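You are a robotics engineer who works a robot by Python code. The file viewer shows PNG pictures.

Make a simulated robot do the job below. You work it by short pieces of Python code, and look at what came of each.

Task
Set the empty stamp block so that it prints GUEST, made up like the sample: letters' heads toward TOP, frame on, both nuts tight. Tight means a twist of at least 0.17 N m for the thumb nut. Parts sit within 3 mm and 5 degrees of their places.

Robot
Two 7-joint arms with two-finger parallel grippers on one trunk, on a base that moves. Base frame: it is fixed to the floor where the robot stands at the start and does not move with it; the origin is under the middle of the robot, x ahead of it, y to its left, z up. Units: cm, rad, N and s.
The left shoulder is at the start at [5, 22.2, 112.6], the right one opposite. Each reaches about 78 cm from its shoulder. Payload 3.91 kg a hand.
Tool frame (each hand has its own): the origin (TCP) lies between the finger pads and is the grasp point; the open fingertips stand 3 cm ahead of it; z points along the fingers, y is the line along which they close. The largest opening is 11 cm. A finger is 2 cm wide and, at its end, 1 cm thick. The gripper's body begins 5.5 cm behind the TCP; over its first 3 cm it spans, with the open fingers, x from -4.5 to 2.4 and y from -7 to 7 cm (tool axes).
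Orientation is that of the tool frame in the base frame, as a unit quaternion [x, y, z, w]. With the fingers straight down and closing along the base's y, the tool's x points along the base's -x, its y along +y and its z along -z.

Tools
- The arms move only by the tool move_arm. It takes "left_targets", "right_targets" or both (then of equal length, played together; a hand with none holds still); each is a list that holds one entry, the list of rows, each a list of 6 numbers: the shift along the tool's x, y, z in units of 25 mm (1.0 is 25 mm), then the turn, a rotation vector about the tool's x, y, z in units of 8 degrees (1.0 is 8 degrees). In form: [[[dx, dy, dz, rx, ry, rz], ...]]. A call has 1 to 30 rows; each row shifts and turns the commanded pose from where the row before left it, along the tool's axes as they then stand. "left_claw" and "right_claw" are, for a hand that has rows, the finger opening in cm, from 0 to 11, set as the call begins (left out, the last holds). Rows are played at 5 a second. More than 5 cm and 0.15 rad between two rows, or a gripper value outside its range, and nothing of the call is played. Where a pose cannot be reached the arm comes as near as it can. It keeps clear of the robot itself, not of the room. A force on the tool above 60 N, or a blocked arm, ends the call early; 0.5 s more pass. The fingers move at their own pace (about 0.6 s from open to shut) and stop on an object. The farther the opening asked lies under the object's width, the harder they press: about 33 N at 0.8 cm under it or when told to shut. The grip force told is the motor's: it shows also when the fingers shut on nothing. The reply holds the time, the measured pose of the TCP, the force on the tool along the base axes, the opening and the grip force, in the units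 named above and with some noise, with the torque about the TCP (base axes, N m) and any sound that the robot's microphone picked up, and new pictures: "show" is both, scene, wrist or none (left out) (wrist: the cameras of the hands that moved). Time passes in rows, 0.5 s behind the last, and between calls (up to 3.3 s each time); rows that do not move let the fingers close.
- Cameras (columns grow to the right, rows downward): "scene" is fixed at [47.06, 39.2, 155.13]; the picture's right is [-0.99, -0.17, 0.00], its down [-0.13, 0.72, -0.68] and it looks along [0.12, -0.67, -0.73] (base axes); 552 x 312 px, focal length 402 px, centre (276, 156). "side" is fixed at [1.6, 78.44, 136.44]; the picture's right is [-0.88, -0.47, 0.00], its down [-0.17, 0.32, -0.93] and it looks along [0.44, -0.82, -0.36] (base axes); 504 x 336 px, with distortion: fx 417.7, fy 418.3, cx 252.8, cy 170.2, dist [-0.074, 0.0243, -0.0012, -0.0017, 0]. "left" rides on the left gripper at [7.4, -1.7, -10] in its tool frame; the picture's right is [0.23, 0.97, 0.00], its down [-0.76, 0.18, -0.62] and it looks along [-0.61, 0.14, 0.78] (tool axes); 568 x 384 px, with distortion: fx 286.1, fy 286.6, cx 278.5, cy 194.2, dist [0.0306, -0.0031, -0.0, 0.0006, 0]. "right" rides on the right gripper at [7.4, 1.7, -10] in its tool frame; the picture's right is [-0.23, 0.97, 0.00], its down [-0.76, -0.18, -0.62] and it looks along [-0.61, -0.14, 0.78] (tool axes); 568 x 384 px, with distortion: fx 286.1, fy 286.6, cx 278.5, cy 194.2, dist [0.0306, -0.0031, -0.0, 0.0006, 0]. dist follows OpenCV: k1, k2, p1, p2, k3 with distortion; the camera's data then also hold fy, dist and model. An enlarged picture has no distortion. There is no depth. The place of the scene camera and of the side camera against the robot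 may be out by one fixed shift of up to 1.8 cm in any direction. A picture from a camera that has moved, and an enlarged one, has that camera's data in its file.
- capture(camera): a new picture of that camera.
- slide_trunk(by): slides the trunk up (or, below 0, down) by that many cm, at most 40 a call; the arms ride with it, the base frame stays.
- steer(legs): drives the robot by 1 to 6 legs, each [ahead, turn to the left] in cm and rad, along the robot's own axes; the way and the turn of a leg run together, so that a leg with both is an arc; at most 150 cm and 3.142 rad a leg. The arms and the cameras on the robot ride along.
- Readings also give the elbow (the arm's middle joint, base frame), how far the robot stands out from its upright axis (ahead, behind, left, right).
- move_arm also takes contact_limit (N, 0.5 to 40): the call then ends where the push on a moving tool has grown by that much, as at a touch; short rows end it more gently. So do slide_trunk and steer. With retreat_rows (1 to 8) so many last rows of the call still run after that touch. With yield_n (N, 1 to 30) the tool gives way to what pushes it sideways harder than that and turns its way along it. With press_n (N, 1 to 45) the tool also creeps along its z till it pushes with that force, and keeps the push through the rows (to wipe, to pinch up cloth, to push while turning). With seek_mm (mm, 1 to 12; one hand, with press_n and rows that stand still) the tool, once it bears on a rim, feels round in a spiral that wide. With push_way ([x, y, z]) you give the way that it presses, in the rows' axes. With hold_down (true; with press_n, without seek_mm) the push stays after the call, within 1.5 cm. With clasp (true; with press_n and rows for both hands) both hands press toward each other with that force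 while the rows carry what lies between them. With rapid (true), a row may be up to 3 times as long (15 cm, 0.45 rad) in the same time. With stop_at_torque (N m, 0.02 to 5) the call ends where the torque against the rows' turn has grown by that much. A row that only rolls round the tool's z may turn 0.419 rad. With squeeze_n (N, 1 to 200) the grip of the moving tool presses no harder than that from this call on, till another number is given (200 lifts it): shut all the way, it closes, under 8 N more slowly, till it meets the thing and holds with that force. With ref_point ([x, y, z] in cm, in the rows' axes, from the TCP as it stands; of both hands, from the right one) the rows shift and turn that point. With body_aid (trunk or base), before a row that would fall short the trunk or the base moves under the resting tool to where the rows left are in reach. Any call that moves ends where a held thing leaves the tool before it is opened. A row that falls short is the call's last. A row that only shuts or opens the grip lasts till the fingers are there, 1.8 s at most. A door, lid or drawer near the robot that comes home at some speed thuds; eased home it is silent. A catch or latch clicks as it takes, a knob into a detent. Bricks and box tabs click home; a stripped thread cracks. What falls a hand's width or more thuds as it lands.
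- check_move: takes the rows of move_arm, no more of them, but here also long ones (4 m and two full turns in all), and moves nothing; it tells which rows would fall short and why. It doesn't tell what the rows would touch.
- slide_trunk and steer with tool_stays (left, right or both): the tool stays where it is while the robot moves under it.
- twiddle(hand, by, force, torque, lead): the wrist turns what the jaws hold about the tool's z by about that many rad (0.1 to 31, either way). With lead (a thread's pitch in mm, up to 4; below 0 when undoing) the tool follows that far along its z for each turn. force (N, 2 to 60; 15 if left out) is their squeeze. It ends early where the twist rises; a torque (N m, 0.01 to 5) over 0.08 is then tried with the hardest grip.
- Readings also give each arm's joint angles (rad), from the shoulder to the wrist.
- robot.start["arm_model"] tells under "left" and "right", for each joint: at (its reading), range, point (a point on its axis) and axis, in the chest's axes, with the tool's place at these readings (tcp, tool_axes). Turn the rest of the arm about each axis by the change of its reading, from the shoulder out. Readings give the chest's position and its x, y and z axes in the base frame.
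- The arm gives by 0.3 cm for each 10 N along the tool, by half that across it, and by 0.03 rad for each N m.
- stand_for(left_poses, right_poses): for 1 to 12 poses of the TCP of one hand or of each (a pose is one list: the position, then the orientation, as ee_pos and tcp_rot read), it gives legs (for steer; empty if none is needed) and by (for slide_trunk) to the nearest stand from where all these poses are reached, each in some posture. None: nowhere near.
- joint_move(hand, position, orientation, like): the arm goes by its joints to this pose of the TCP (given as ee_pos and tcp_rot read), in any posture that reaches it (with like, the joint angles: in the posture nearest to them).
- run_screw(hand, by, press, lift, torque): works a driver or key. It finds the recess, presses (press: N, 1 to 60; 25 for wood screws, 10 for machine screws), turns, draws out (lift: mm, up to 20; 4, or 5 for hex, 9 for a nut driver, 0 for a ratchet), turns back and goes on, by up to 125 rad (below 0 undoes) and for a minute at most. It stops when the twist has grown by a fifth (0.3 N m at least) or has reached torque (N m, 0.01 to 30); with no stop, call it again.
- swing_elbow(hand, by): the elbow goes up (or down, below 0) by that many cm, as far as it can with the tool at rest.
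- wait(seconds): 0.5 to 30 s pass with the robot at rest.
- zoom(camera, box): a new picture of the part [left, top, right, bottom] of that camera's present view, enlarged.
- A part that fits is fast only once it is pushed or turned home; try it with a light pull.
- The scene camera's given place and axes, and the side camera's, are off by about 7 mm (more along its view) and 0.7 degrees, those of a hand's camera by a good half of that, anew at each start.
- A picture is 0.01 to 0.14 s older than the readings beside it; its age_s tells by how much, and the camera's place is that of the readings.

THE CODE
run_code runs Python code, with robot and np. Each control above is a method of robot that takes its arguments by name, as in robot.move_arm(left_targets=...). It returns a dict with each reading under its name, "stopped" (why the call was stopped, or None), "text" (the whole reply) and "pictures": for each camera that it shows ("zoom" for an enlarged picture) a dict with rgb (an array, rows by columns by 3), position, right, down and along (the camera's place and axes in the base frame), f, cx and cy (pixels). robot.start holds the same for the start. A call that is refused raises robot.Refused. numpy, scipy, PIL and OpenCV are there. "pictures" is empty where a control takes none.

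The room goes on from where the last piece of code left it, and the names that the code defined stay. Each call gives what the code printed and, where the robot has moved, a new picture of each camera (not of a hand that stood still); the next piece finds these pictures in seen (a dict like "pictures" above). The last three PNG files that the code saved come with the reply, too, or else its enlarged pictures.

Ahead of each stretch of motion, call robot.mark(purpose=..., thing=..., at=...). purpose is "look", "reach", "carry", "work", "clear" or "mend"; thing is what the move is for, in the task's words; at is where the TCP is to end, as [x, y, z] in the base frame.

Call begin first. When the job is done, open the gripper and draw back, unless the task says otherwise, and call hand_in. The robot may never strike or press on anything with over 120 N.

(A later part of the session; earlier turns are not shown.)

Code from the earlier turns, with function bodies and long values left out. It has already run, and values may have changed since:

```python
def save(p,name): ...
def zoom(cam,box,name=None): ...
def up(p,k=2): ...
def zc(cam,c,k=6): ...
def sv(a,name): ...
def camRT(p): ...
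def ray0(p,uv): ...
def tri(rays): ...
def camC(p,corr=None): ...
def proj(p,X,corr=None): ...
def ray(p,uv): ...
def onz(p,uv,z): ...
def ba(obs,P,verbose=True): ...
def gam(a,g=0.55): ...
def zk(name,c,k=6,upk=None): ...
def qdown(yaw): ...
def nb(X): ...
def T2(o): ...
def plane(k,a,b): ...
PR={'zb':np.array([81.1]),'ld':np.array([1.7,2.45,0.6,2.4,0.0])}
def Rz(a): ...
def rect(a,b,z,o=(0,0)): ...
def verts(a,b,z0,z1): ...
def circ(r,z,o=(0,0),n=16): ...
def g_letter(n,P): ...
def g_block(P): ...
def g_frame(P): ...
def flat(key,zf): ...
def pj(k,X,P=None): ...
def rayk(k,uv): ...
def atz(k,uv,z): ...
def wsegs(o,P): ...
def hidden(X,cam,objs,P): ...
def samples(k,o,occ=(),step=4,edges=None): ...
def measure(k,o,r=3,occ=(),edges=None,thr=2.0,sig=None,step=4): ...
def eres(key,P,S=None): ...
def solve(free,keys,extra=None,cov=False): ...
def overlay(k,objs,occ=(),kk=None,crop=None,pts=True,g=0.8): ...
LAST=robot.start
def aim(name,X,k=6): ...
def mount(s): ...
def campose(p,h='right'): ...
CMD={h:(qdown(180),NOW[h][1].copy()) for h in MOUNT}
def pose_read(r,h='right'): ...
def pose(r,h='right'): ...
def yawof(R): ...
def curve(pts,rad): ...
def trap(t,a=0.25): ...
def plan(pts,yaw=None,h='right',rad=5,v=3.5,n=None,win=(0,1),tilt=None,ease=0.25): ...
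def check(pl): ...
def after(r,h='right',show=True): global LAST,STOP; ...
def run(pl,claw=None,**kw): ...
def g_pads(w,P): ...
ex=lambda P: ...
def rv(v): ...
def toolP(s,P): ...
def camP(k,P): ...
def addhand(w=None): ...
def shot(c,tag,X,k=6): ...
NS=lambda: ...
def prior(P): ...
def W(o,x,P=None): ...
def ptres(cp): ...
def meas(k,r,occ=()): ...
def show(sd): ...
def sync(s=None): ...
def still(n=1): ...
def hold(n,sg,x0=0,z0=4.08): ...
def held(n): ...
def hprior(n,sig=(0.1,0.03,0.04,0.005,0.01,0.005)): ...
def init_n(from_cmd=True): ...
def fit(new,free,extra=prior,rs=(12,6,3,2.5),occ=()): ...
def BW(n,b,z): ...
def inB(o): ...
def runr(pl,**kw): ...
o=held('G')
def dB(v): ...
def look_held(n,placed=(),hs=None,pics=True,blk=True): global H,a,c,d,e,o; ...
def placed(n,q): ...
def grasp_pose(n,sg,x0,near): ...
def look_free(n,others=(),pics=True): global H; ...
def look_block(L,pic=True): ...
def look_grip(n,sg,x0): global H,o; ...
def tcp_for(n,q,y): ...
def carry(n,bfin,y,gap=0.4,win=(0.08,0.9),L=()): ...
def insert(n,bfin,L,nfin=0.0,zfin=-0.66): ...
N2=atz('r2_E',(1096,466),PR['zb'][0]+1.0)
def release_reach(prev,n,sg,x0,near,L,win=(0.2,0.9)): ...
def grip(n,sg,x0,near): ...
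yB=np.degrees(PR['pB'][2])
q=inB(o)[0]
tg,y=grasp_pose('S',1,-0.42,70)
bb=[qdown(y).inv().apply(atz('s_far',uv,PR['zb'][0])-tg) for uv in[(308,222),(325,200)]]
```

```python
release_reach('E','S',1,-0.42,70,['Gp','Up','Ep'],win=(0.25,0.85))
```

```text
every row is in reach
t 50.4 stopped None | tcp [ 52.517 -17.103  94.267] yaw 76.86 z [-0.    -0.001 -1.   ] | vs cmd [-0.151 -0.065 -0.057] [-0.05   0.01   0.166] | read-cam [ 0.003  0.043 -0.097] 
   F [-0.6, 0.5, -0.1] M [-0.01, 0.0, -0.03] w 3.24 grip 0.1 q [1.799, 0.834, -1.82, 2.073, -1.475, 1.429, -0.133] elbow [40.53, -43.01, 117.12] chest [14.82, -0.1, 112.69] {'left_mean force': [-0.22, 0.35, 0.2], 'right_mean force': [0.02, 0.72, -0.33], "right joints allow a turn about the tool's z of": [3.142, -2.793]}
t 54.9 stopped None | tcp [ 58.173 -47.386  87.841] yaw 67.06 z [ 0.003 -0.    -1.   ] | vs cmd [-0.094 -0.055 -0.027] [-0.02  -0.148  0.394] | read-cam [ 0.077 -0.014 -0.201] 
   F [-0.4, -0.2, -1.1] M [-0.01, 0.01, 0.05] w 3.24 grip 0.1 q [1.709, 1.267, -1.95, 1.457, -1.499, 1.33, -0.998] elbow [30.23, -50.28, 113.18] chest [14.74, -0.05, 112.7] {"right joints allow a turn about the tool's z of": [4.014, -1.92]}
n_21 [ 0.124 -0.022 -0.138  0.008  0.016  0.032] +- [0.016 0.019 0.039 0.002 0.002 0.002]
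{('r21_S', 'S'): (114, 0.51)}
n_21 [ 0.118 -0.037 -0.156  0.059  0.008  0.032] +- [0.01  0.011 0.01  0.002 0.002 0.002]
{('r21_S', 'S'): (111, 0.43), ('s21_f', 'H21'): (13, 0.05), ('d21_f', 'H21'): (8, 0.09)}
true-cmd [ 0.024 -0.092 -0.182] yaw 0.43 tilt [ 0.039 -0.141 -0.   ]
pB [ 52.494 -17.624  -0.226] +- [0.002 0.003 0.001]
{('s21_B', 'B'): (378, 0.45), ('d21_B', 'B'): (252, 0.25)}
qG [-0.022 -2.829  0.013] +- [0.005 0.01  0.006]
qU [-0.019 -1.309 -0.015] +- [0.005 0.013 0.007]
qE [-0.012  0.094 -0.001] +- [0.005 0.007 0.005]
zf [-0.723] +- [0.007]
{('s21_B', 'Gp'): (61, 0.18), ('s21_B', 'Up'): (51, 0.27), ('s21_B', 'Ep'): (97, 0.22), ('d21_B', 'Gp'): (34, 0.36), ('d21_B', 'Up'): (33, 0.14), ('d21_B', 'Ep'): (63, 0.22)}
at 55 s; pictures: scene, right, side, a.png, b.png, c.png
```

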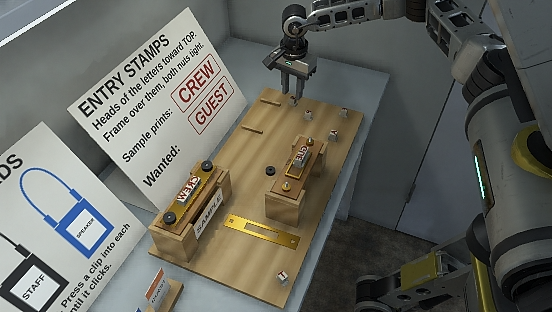

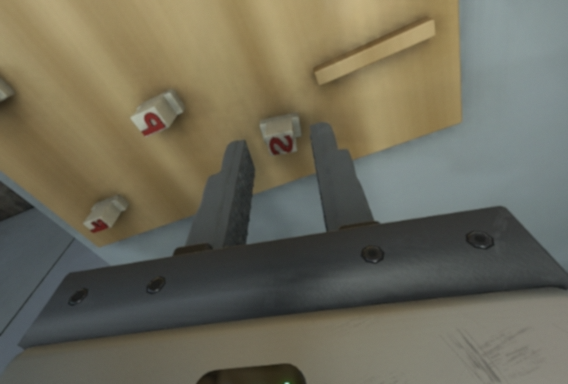

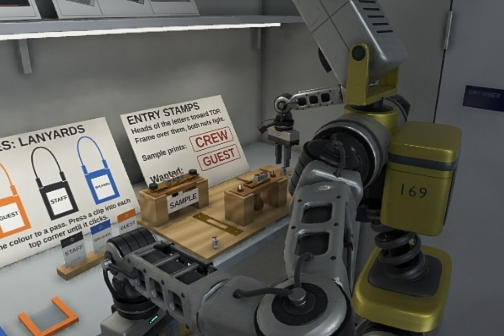

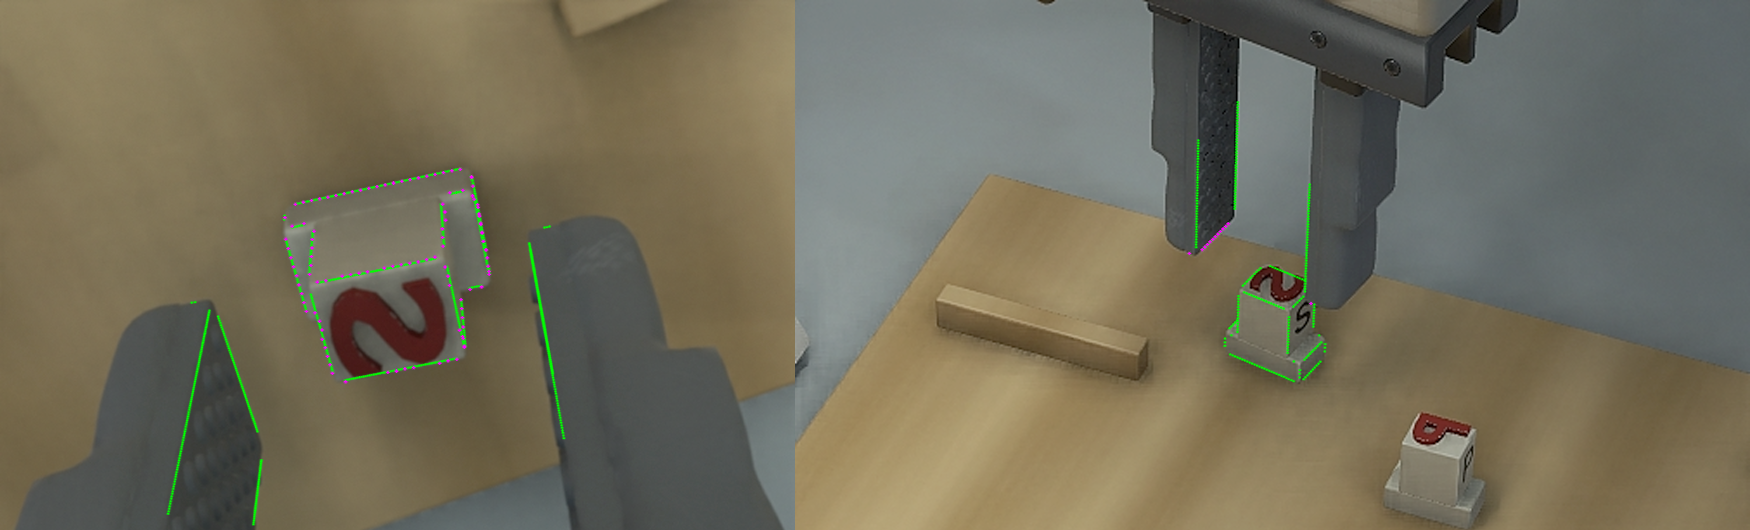

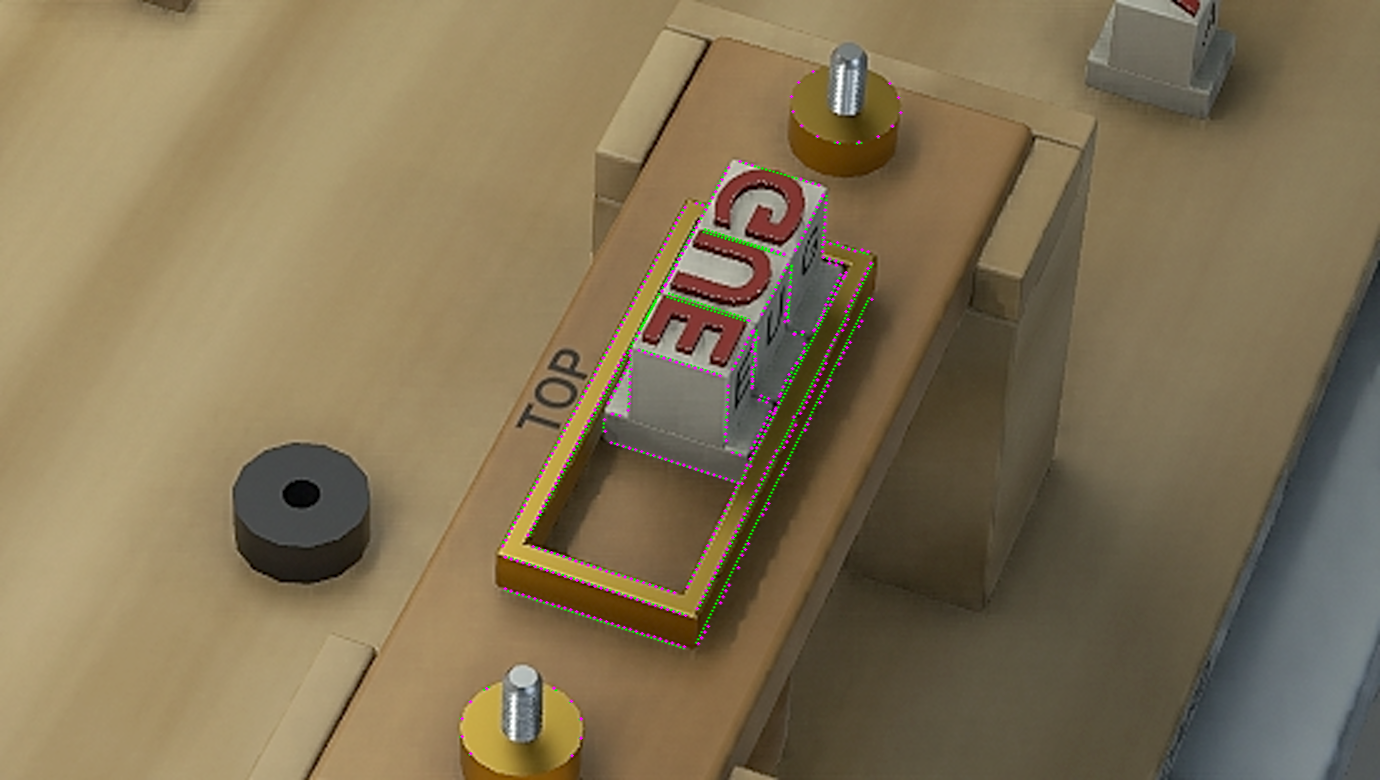

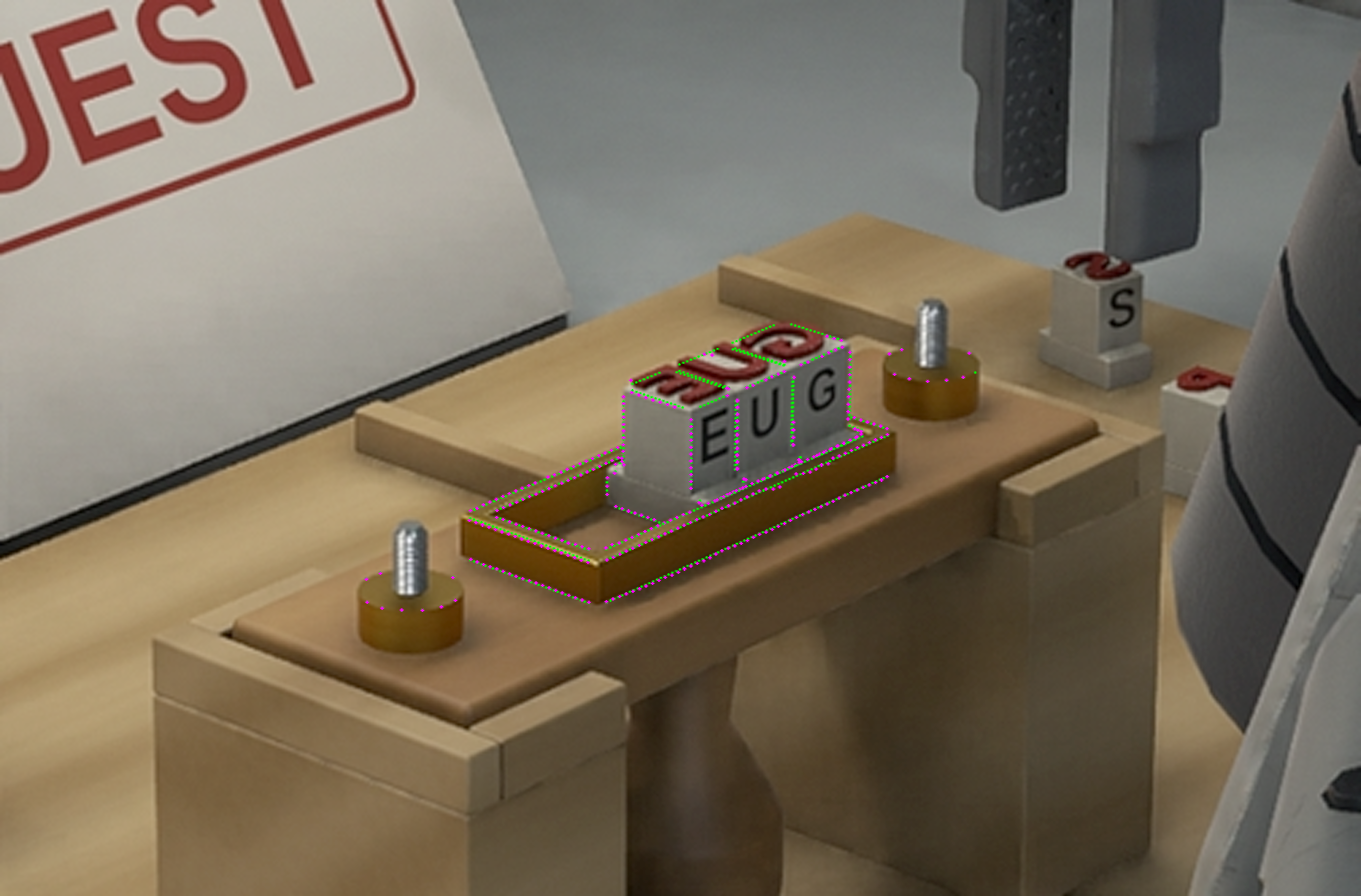

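```python
grip('S',1,-0.42,70)
assert 1.4<LAST['right_width']<1.7 and abs(PR['h_S'][0]+0.42)<0.12
yB=np.degrees(PR['pB'][2]);L=['Gp','Up','Ep']
carry('S',1.32,yB+90,win=(0.15,0.8),L=L);
```

```text
t 56.2 stopped None | tcp [ 58.271 -47.297  85.294] yaw 66.56 z [ 0.003  0.001 -1.   ] | vs cmd [0.004 0.034 0.026] [ 0.037 -0.153 -0.104] | read-cam [ 0.099  0.087 -0.004] 
   F [-0.9, 0.7, -0.2] M [0.03, 0.03, -0.02] w 3.24 grip 0.0 q [1.653, 1.25, -1.96, 1.436, -1.499, 1.264, -0.993] elbow [30.79, -49.87, 113.12] chest [14.74, -0.05, 112.7] {"right joints allow a turn about the tool's z of": [4.014, -1.92]}
t 57.7 stopped None | tcp [ 58.259 -47.298  85.276] yaw 66.56 z [ 0.002  0.001 -1.   ] | vs cmd [-0.008  0.032  0.008] [ 0.03  -0.141 -0.102] | read-cam [ 0.101  0.098 -0.006] 
   F [-0.3, -0.8, -0.2] M [0.0, -0.02, -0.02] w 1.53 grip 12.8 q [1.653, 1.25, -1.96, 1.438, -1.501, 1.264, -0.993] elbow [30.79, -49.87, 113.12] chest [14.74, -0.05, 112.7] {'left_mean force': [0.05, 0.14, -0.14], 'right_mean force': [0.1, 0.19, 0.11], "right joints allow a turn about the tool's z of": [4.014, -1.92]}
h_S [-0.438  0.002  4.108  0.1    0.229  0.027] +- [0.014 0.003 0.022 0.002 0.002 0.002]
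{('r23_f', 'S@23'): (76, 0.97)}
h_S [-0.439  0.002  4.11   0.089  0.254  0.036] +- [0.013 0.003 0.021 0.002 0.002 0.002]
n_23 [ 0.031 -0.068  0.007  0.01  -0.022 -0.006] +- [0.012 0.026 0.027 0.002 0.002 0.002]
{('r23_f', 'S@23'): (77, 0.96), ('s23_f', 'S@23'): (50, 0.2)}
true-cmd [ 0.023 -0.035  0.016] yaw -0.11 tilt [ 0.039 -0.163 -0.   ]
23 every row is in reach
t 62.6 stopped None | tcp [ 52.934 -15.487  95.463] yaw 77.03 z [-0.001 -0.001 -1.   ] | vs cmd [-0.043  0.033  0.19 ] [-0.074  0.077 -0.006] | read-cam [ 0.086  0.157 -0.153] 
   F [0.2, -0.5, -0.2] M [0.0, 0.01, -0.01] w 1.54 grip 13.0 q [1.833, 0.771, -1.815, 2.039, -1.431, 1.436, -0.112] elbow [41.77, -41.74, 118.13] chest [14.74, -0.05, 112.7] {"right joints allow a turn about the tool's z of": [3.142, -2.793]}
n_24 [ 0.12   0.054  0.044 -0.016 -0.183 -0.021] +- [0.009 0.01  0.017 0.002 0.002 0.001]
h_S [-0.427 -0.     4.116 -0.011 -0.094  0.038] +- [0.01  0.003 0.019 0.002 0.002 0.002]
{('r24_B', 'B'): (92, 0.44), ('r24_f', 'B'): (103, 0.6), ('r24_f', 'S@24'): (57, 0.4), ('d24_B', 'S@24'): (58, 0.31), ('s24_B', 'S@24'): (59, 0.37), ('r24_B', 'Gp'): (7, 1.77), ('r24_B', 'Up'): (8, 0.75)}
in block (array([0.062, 1.829, 0.628]), array([-0.158, -0.134, -0.066]))
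at 63 s; pictures: scene, right, side, a.png, b.png, c.png
```

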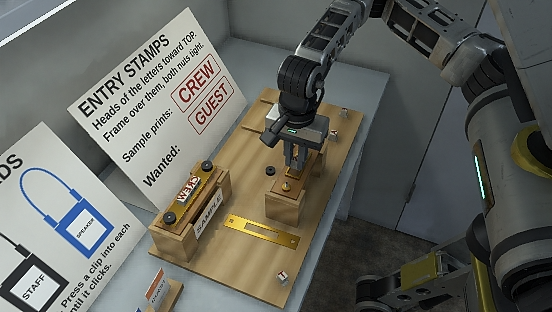

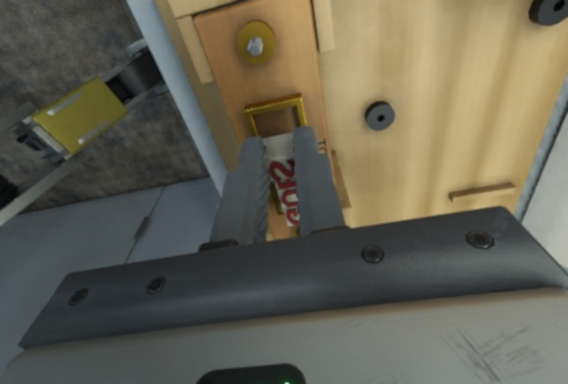

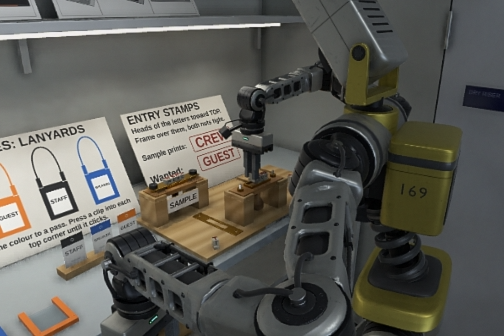

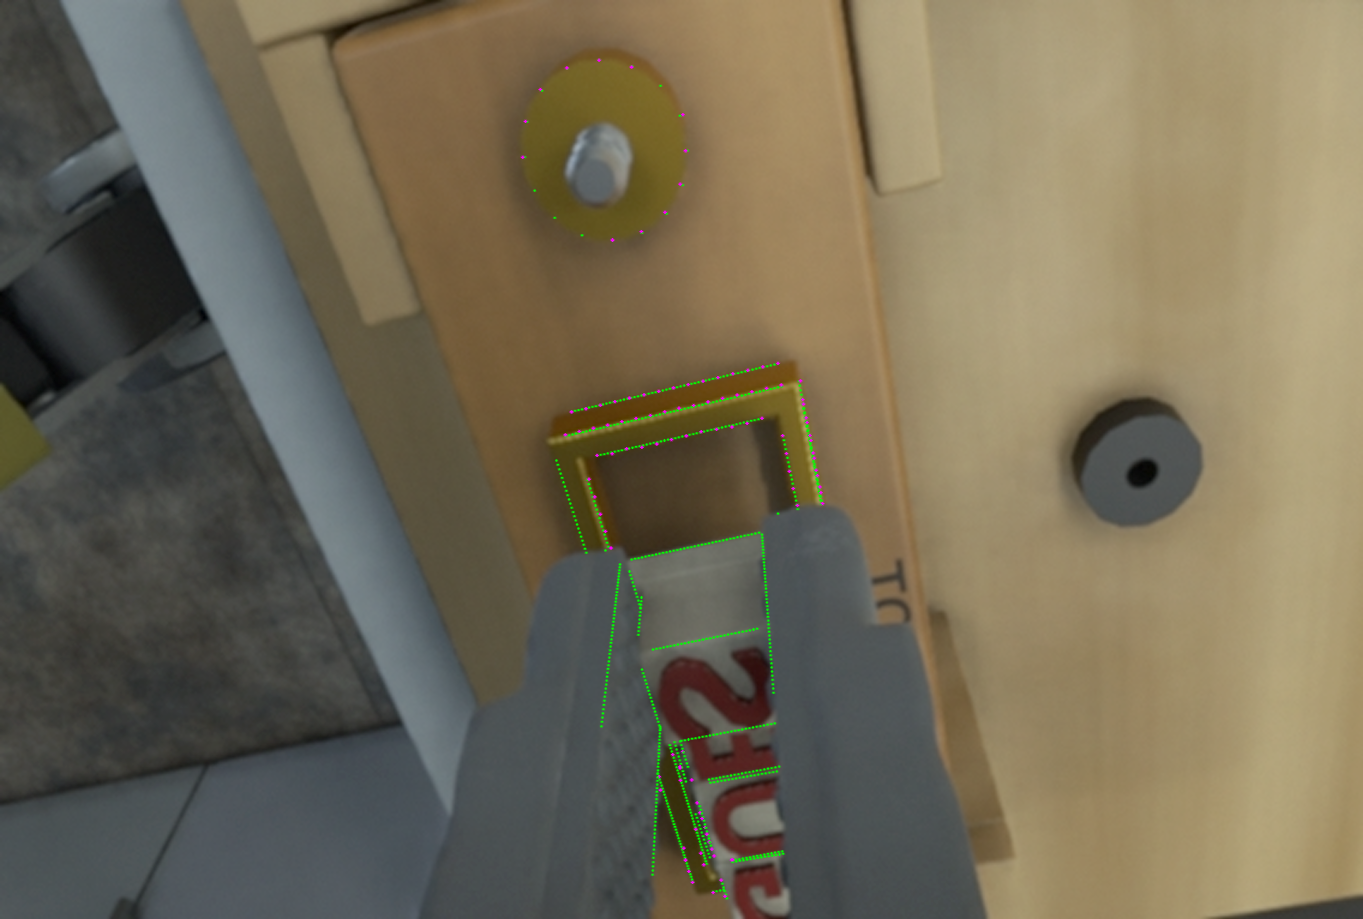

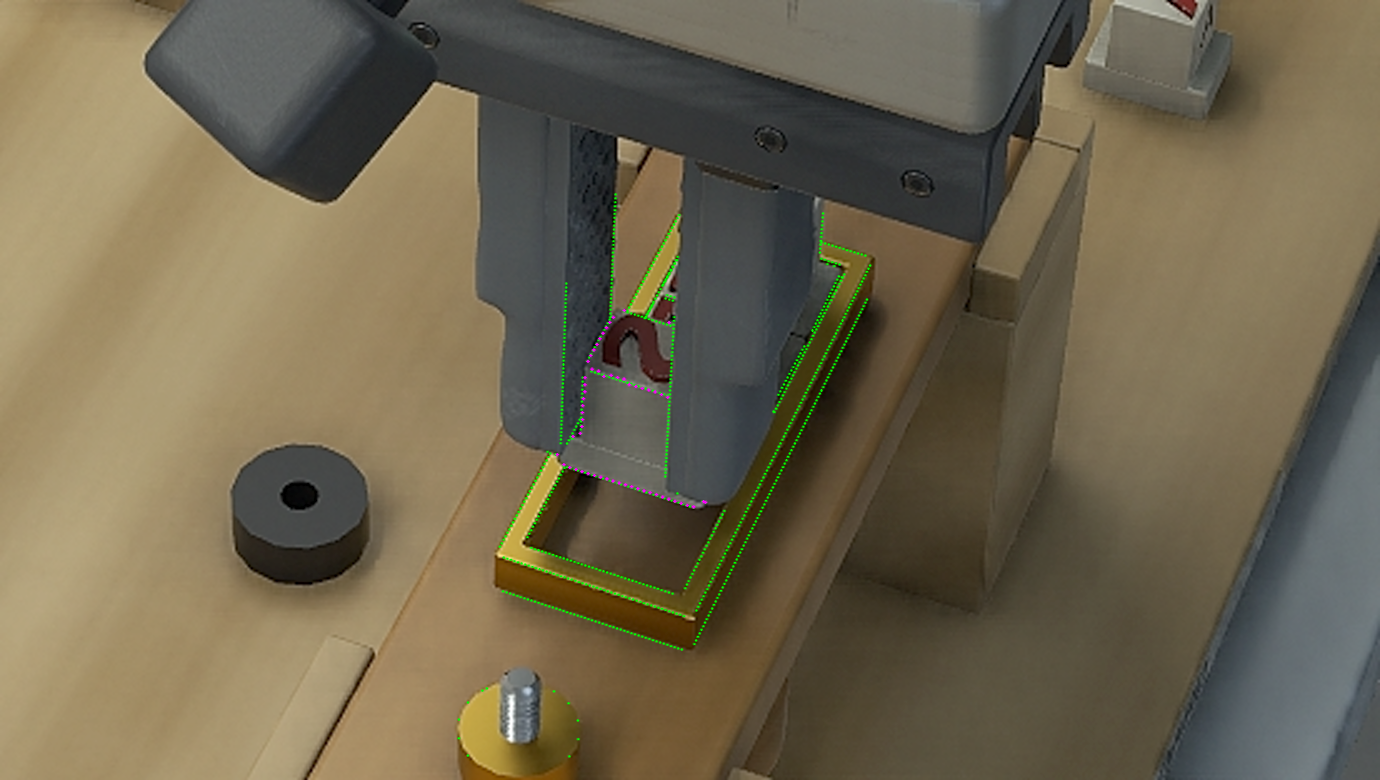

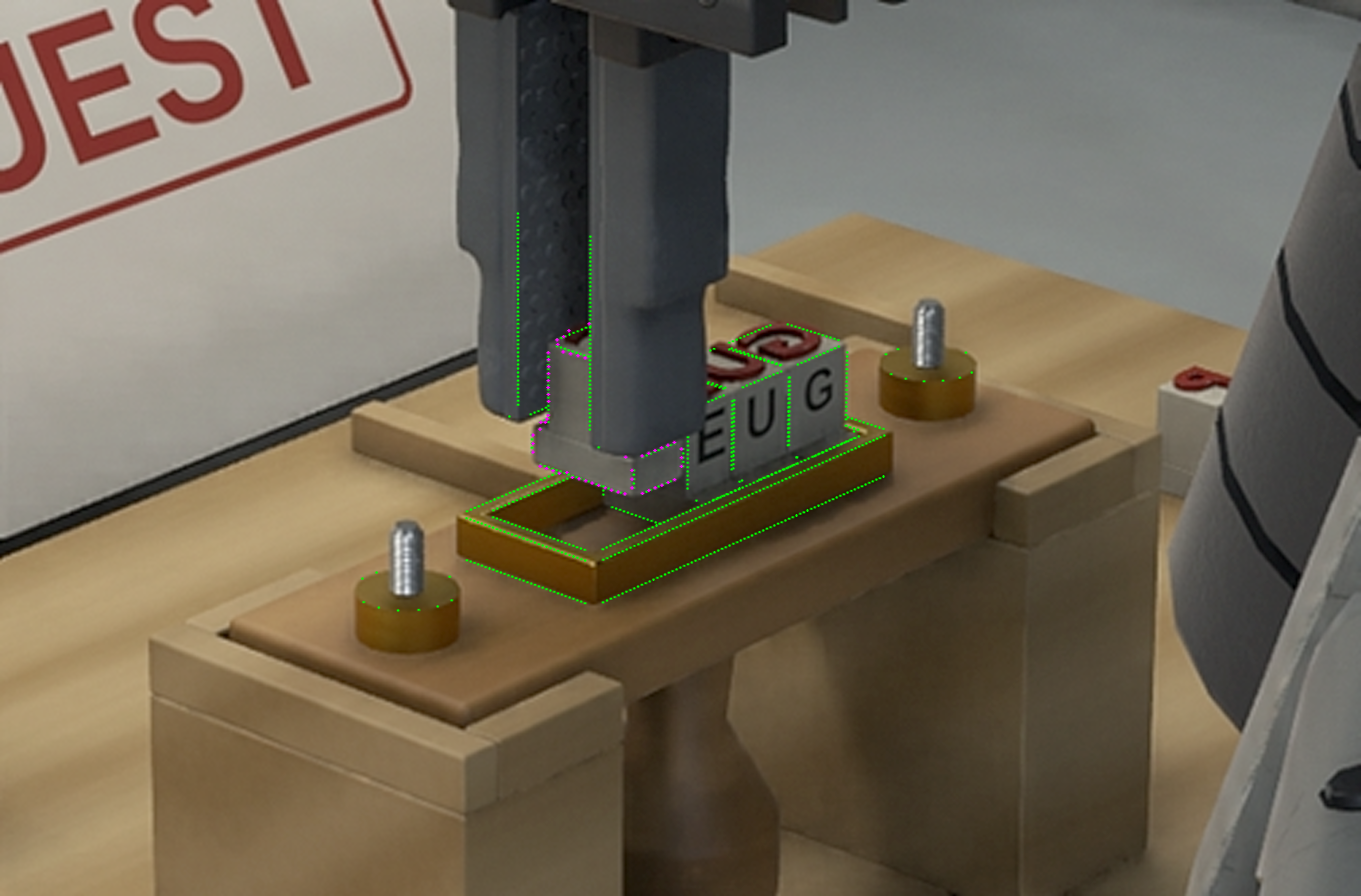

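```python
insert('S',1.29,L,nfin=-0.01,zfin=-0.68)
```

```text
true-cmd [0.078 0.087 0.233] yaw -0.03 tilt [-0.09  -0.106  0.   ]
t 64.3 stopped None | tcp [ 52.781 -15.804  94.166] yaw 76.99 z [ 0.001 -0.001 -1.   ] | vs cmd [-0.082  0.138 -0.034] [-0.07  -0.043 -0.08 ] | read-cam [ 0.039 -0.126 -0.126] 
   F [-0.3, 0.7, 3.0] M [-0.02, 0.01, 0.02] w 1.54 grip 13.2 q [1.806, 0.787, -1.833, 2.054, -1.468, 1.414, -0.11] elbow [41.48, -41.9, 117.32] chest [14.73, -0.03, 112.71] {"right joints allow a turn about the tool's z of": [3.142, -2.793]}
n_25 [ 0.095  0.007  0.006 -0.185 -0.103 -0.334] +- [0.008 0.008 0.017 0.002 0.002 0.001]
h_S [-0.444 -0.002  4.141 -0.099 -0.154  0.001] +- [0.01  0.003 0.019 0.002 0.002 0.002]
{('r25_B', 'B'): (89, 0.34), ('r25_f', 'B'): (117, 0.62), ('r25_f', 'S@25'): (63, 0.43), ('d25_B', 'S@25'): (36, 0.31), ('s25_B', 'S@25'): (58, 0.25), ('r25_B', 'Gp'): (4, 0.34), ('r25_B', 'Up'): (7, 0.97), ('r25_B', 'Ep'): (5, 1.19)}
in block (array([-0.029,  1.406, -0.731]), array([-0.371, -0.298, -0.377]))
at 64 s; pictures: scene, right, side, a.png, b.png, c.png
```

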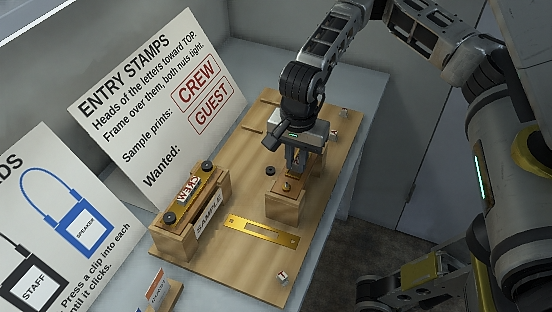

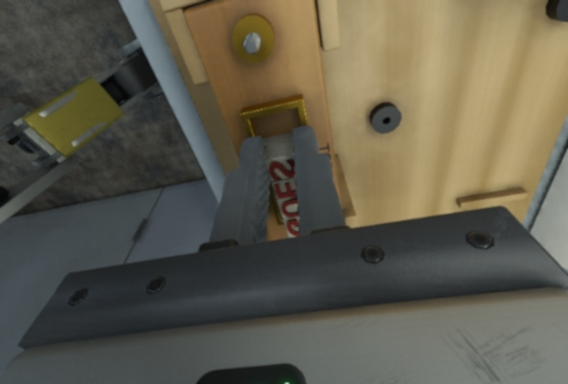

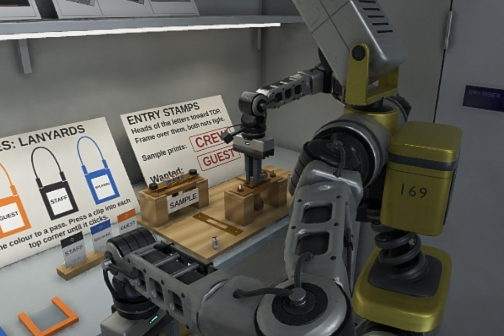

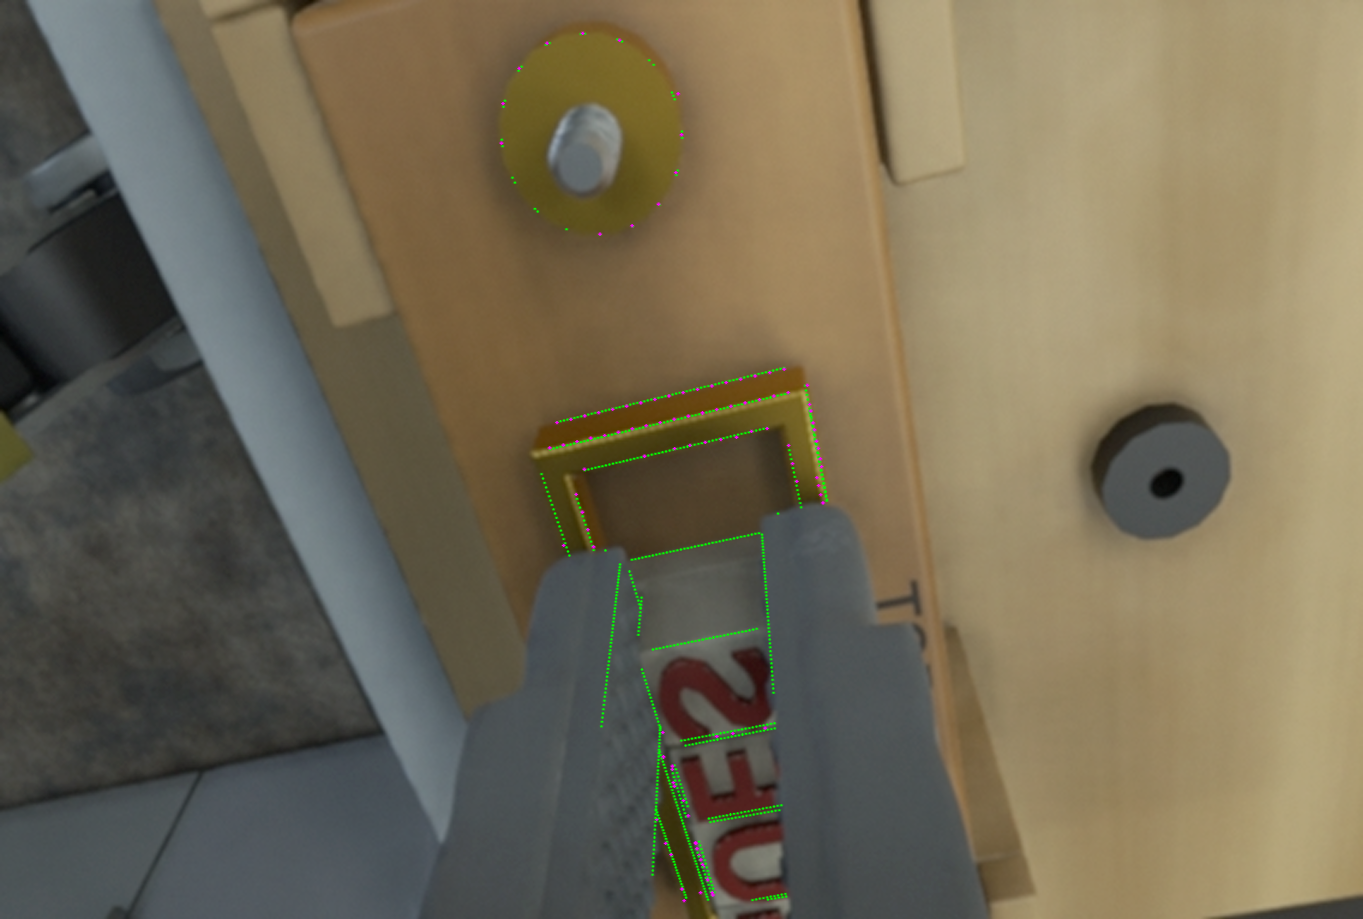

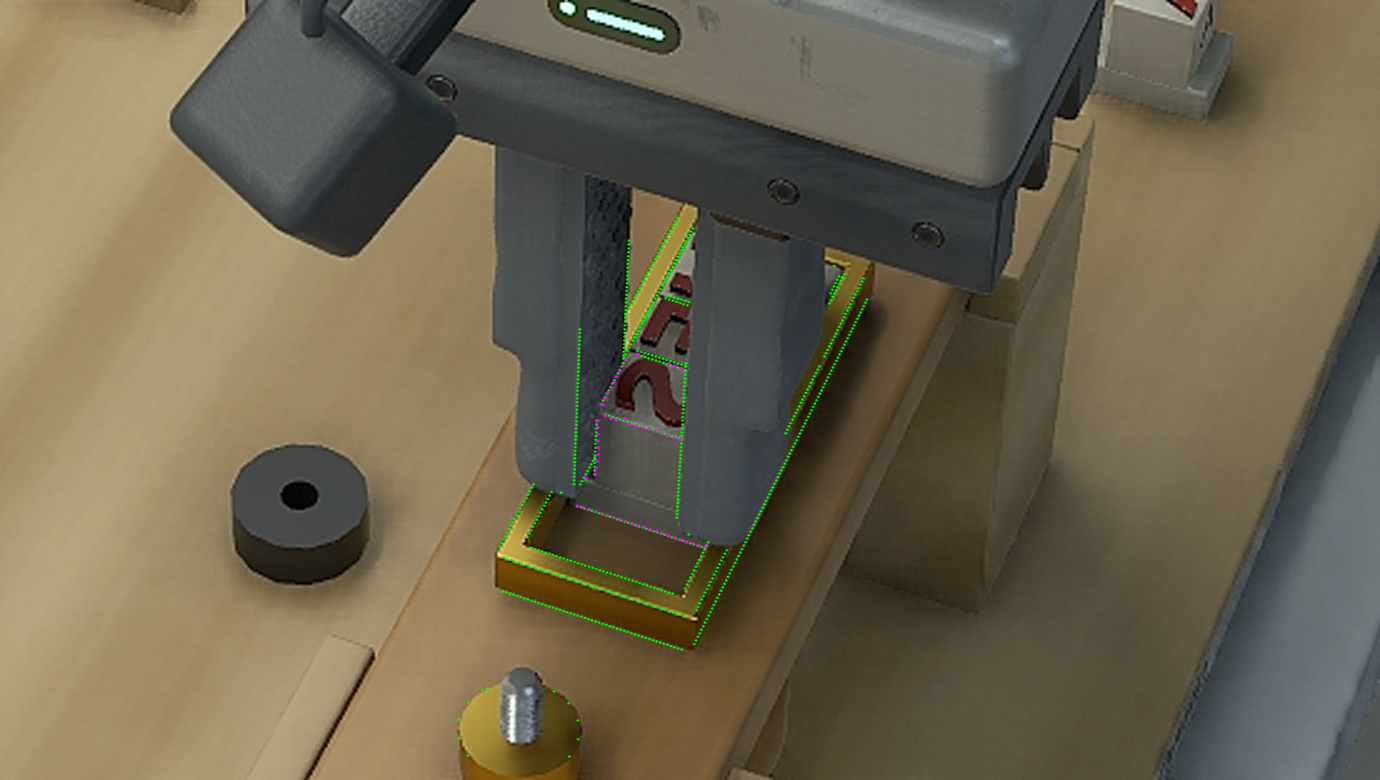

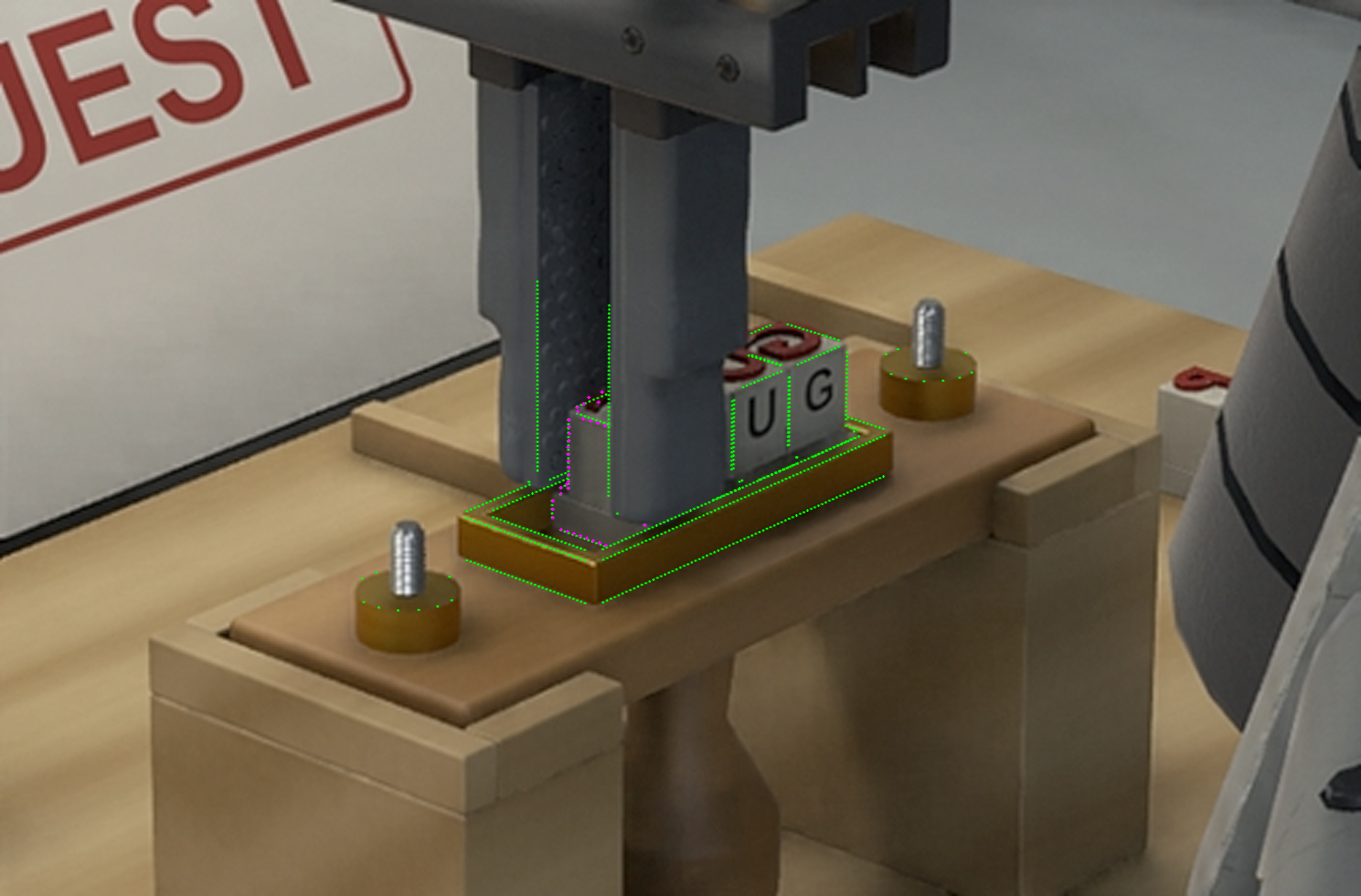

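```python
sync();p0=CMD['right'][1];tg=p0+dB([0,-0.09,0.06])
robot.mark(purpose='work',thing='letter S',at=tg.tolist())
run(plan([tg],n=2),contact_limit=6);look_held('S',L,pics=False)
q=inB(o)[0];assert q[1]<1.42 and q[2]<-0.55
placed('S',q);sync();L=['Gp','Up','Ep','Sp']
release_reach('S','T',1,-0.38,50,L,win=(0.25,0.85))
```

```text
true-cmd [ 0.013  0.144 -0.028] yaw -0.41 tilt [-0.256 -0.145  0.   ]
t 64.8 stopped None | tcp [ 52.788 -15.871  94.078] yaw 77.01 z [-0.001 -0.001 -1.   ] | vs cmd [-0.068  0.014 -0.153] [-0.043  0.048  0.359] | read-cam [ 0.062  0.051 -0.088] 
   F [0.2, 1.9, -0.1] M [0.05, -0.01, -0.02] w 1.54 grip 13.3 q [1.806, 0.791, -1.831, 2.053, -1.466, 1.414, -0.113] elbow [41.43, -42.23, 117.34] chest [14.74, -0.02, 112.7] {"right joints allow a turn about the tool's z of": [3.142, -2.793]}
n_26 [ 0.123 -0.005  0.09  -0.192 -0.075 -0.224] +- [0.007 0.008 0.017 0.002 0.002 0.001]
h_S [-0.456 -0.002  4.16  -0.06  -0.167  0.022] +- [0.01  0.003 0.018 0.002 0.002 0.002]
{('r26_B', 'B'): (85, 0.45), ('r26_f', 'B'): (107, 0.43), ('r26_f', 'S@26'): (64, 0.46), ('d26_B', 'S@26'): (41, 0.75), ('s26_B', 'S@26'): (58, 0.33), ('r26_B', 'Gp'): (4, 2.22), ('r26_B', 'Up'): (6, 0.75), ('r26_B', 'Ep'): (7, 1.1)}
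in block (array([ 0.016,  1.325, -0.753]), array([-0.39 , -0.139, -0.263]))
true-cmd [ 0.055  0.009 -0.063] yaw 0.13 tilt [-0.235 -0.027  0.   ]
every row is in reach
t 65.4 stopped None | tcp [ 52.647 -16.137  94.142] yaw 76.98 z [-0.003 -0.001 -1.   ] | vs cmd [-0.264 -0.261 -0.026] [-0.029  0.146  0.194] | read-cam [ 0.063  0.157 -0.132] 
   F [0.4, 0.1, 0.1] M [0.01, 0.0, -0.05] w 3.21 grip 0.0 q [1.806, 0.796, -1.833, 2.058, -1.466, 1.415, -0.113] elbow [41.36, -42.22, 117.25] chest [14.74, -0.04, 112.7] {'left_mean force': [0.13, -0.04, 0.05], 'right_mean force': [0.32, 0.8, -0.04], "right joints allow a turn about the tool's z of": [3.142, -2.793]}
t 68.9 stopped None | tcp [51.925  5.025 87.905] yaw 50.26 z [-0.003 -0.002 -1.   ] | vs cmd [-0.509  0.004  0.037] [-0.099  0.161  0.51 ] | read-cam [ 0.165 -0.185 -0.085] 
   F [0.3, 0.3, -0.4] M [-0.01, 0.03, -0.02] w 3.21 grip 0.1 q [1.691, 0.063, -1.894, 1.646, -1.468, 1.253, 0.665] elbow [49.34, -22.6, 115.46] chest [14.75, -0.05, 112.74] {"right joints allow a turn about the tool's z of": [2.793, -3.665]}
n_28 [ 0.234 -0.035 -0.105  0.044 -0.072  0.012] +- [0.018 0.015 0.035 0.002 0.002 0.002]
{('r28_T', 'T'): (126, 0.31)}
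n_28 [ 0.239 -0.046 -0.118  0.093  0.006 -0.012] +- [0.009 0.01  0.01  0.002 0.002 0.002]
{('r28_T', 'T'): (124, 0.34), ('s28_f', 'H28'): (20, 0.17), ('d28_f', 'H28'): (8, 0.42)}
true-cmd [-0.27  -0.041 -0.08 ] yaw 0.50 tilt [-0.006  0.166 -0.   ]
pB [ 52.507 -17.616  -0.223] +- [0.003 0.006 0.001]
{('s28_B', 'B'): (148, 0.8), ('d28_B', 'B'): (232, 0.39)}
qG [ 0.017 -2.864 -0.027] +- [0.008 0.013 0.013]
qU [-0.008 -1.325 -0.003] +- [0.008 0.016 0.009]
qE [0.011 0.113 0.125] +- [0.014 0.022 0.019]
qS [-0.008  1.317 -0.01 ] +- [0.009 0.01  0.008]
zf [-0.749] +- [0.007]
{('s28_B', 'Gp'): (34, 0.54), ('s28_B', 'Up'): (26, 0.33), ('s28_B', 'Ep'): (8, 0.7), ('s28_B', 'Sp'): (38, 0.74), ('d28_B', 'Gp'): (28, 0.13), ('d28_B', 'Up'): (32, 0.27), ('d28_B', 'Ep'): (27, 0.35), ('d28_B', 'Sp'): (59, 0.2)}
at 69 s; pictures: scene, right, side, a.png, b.png, c.png
```

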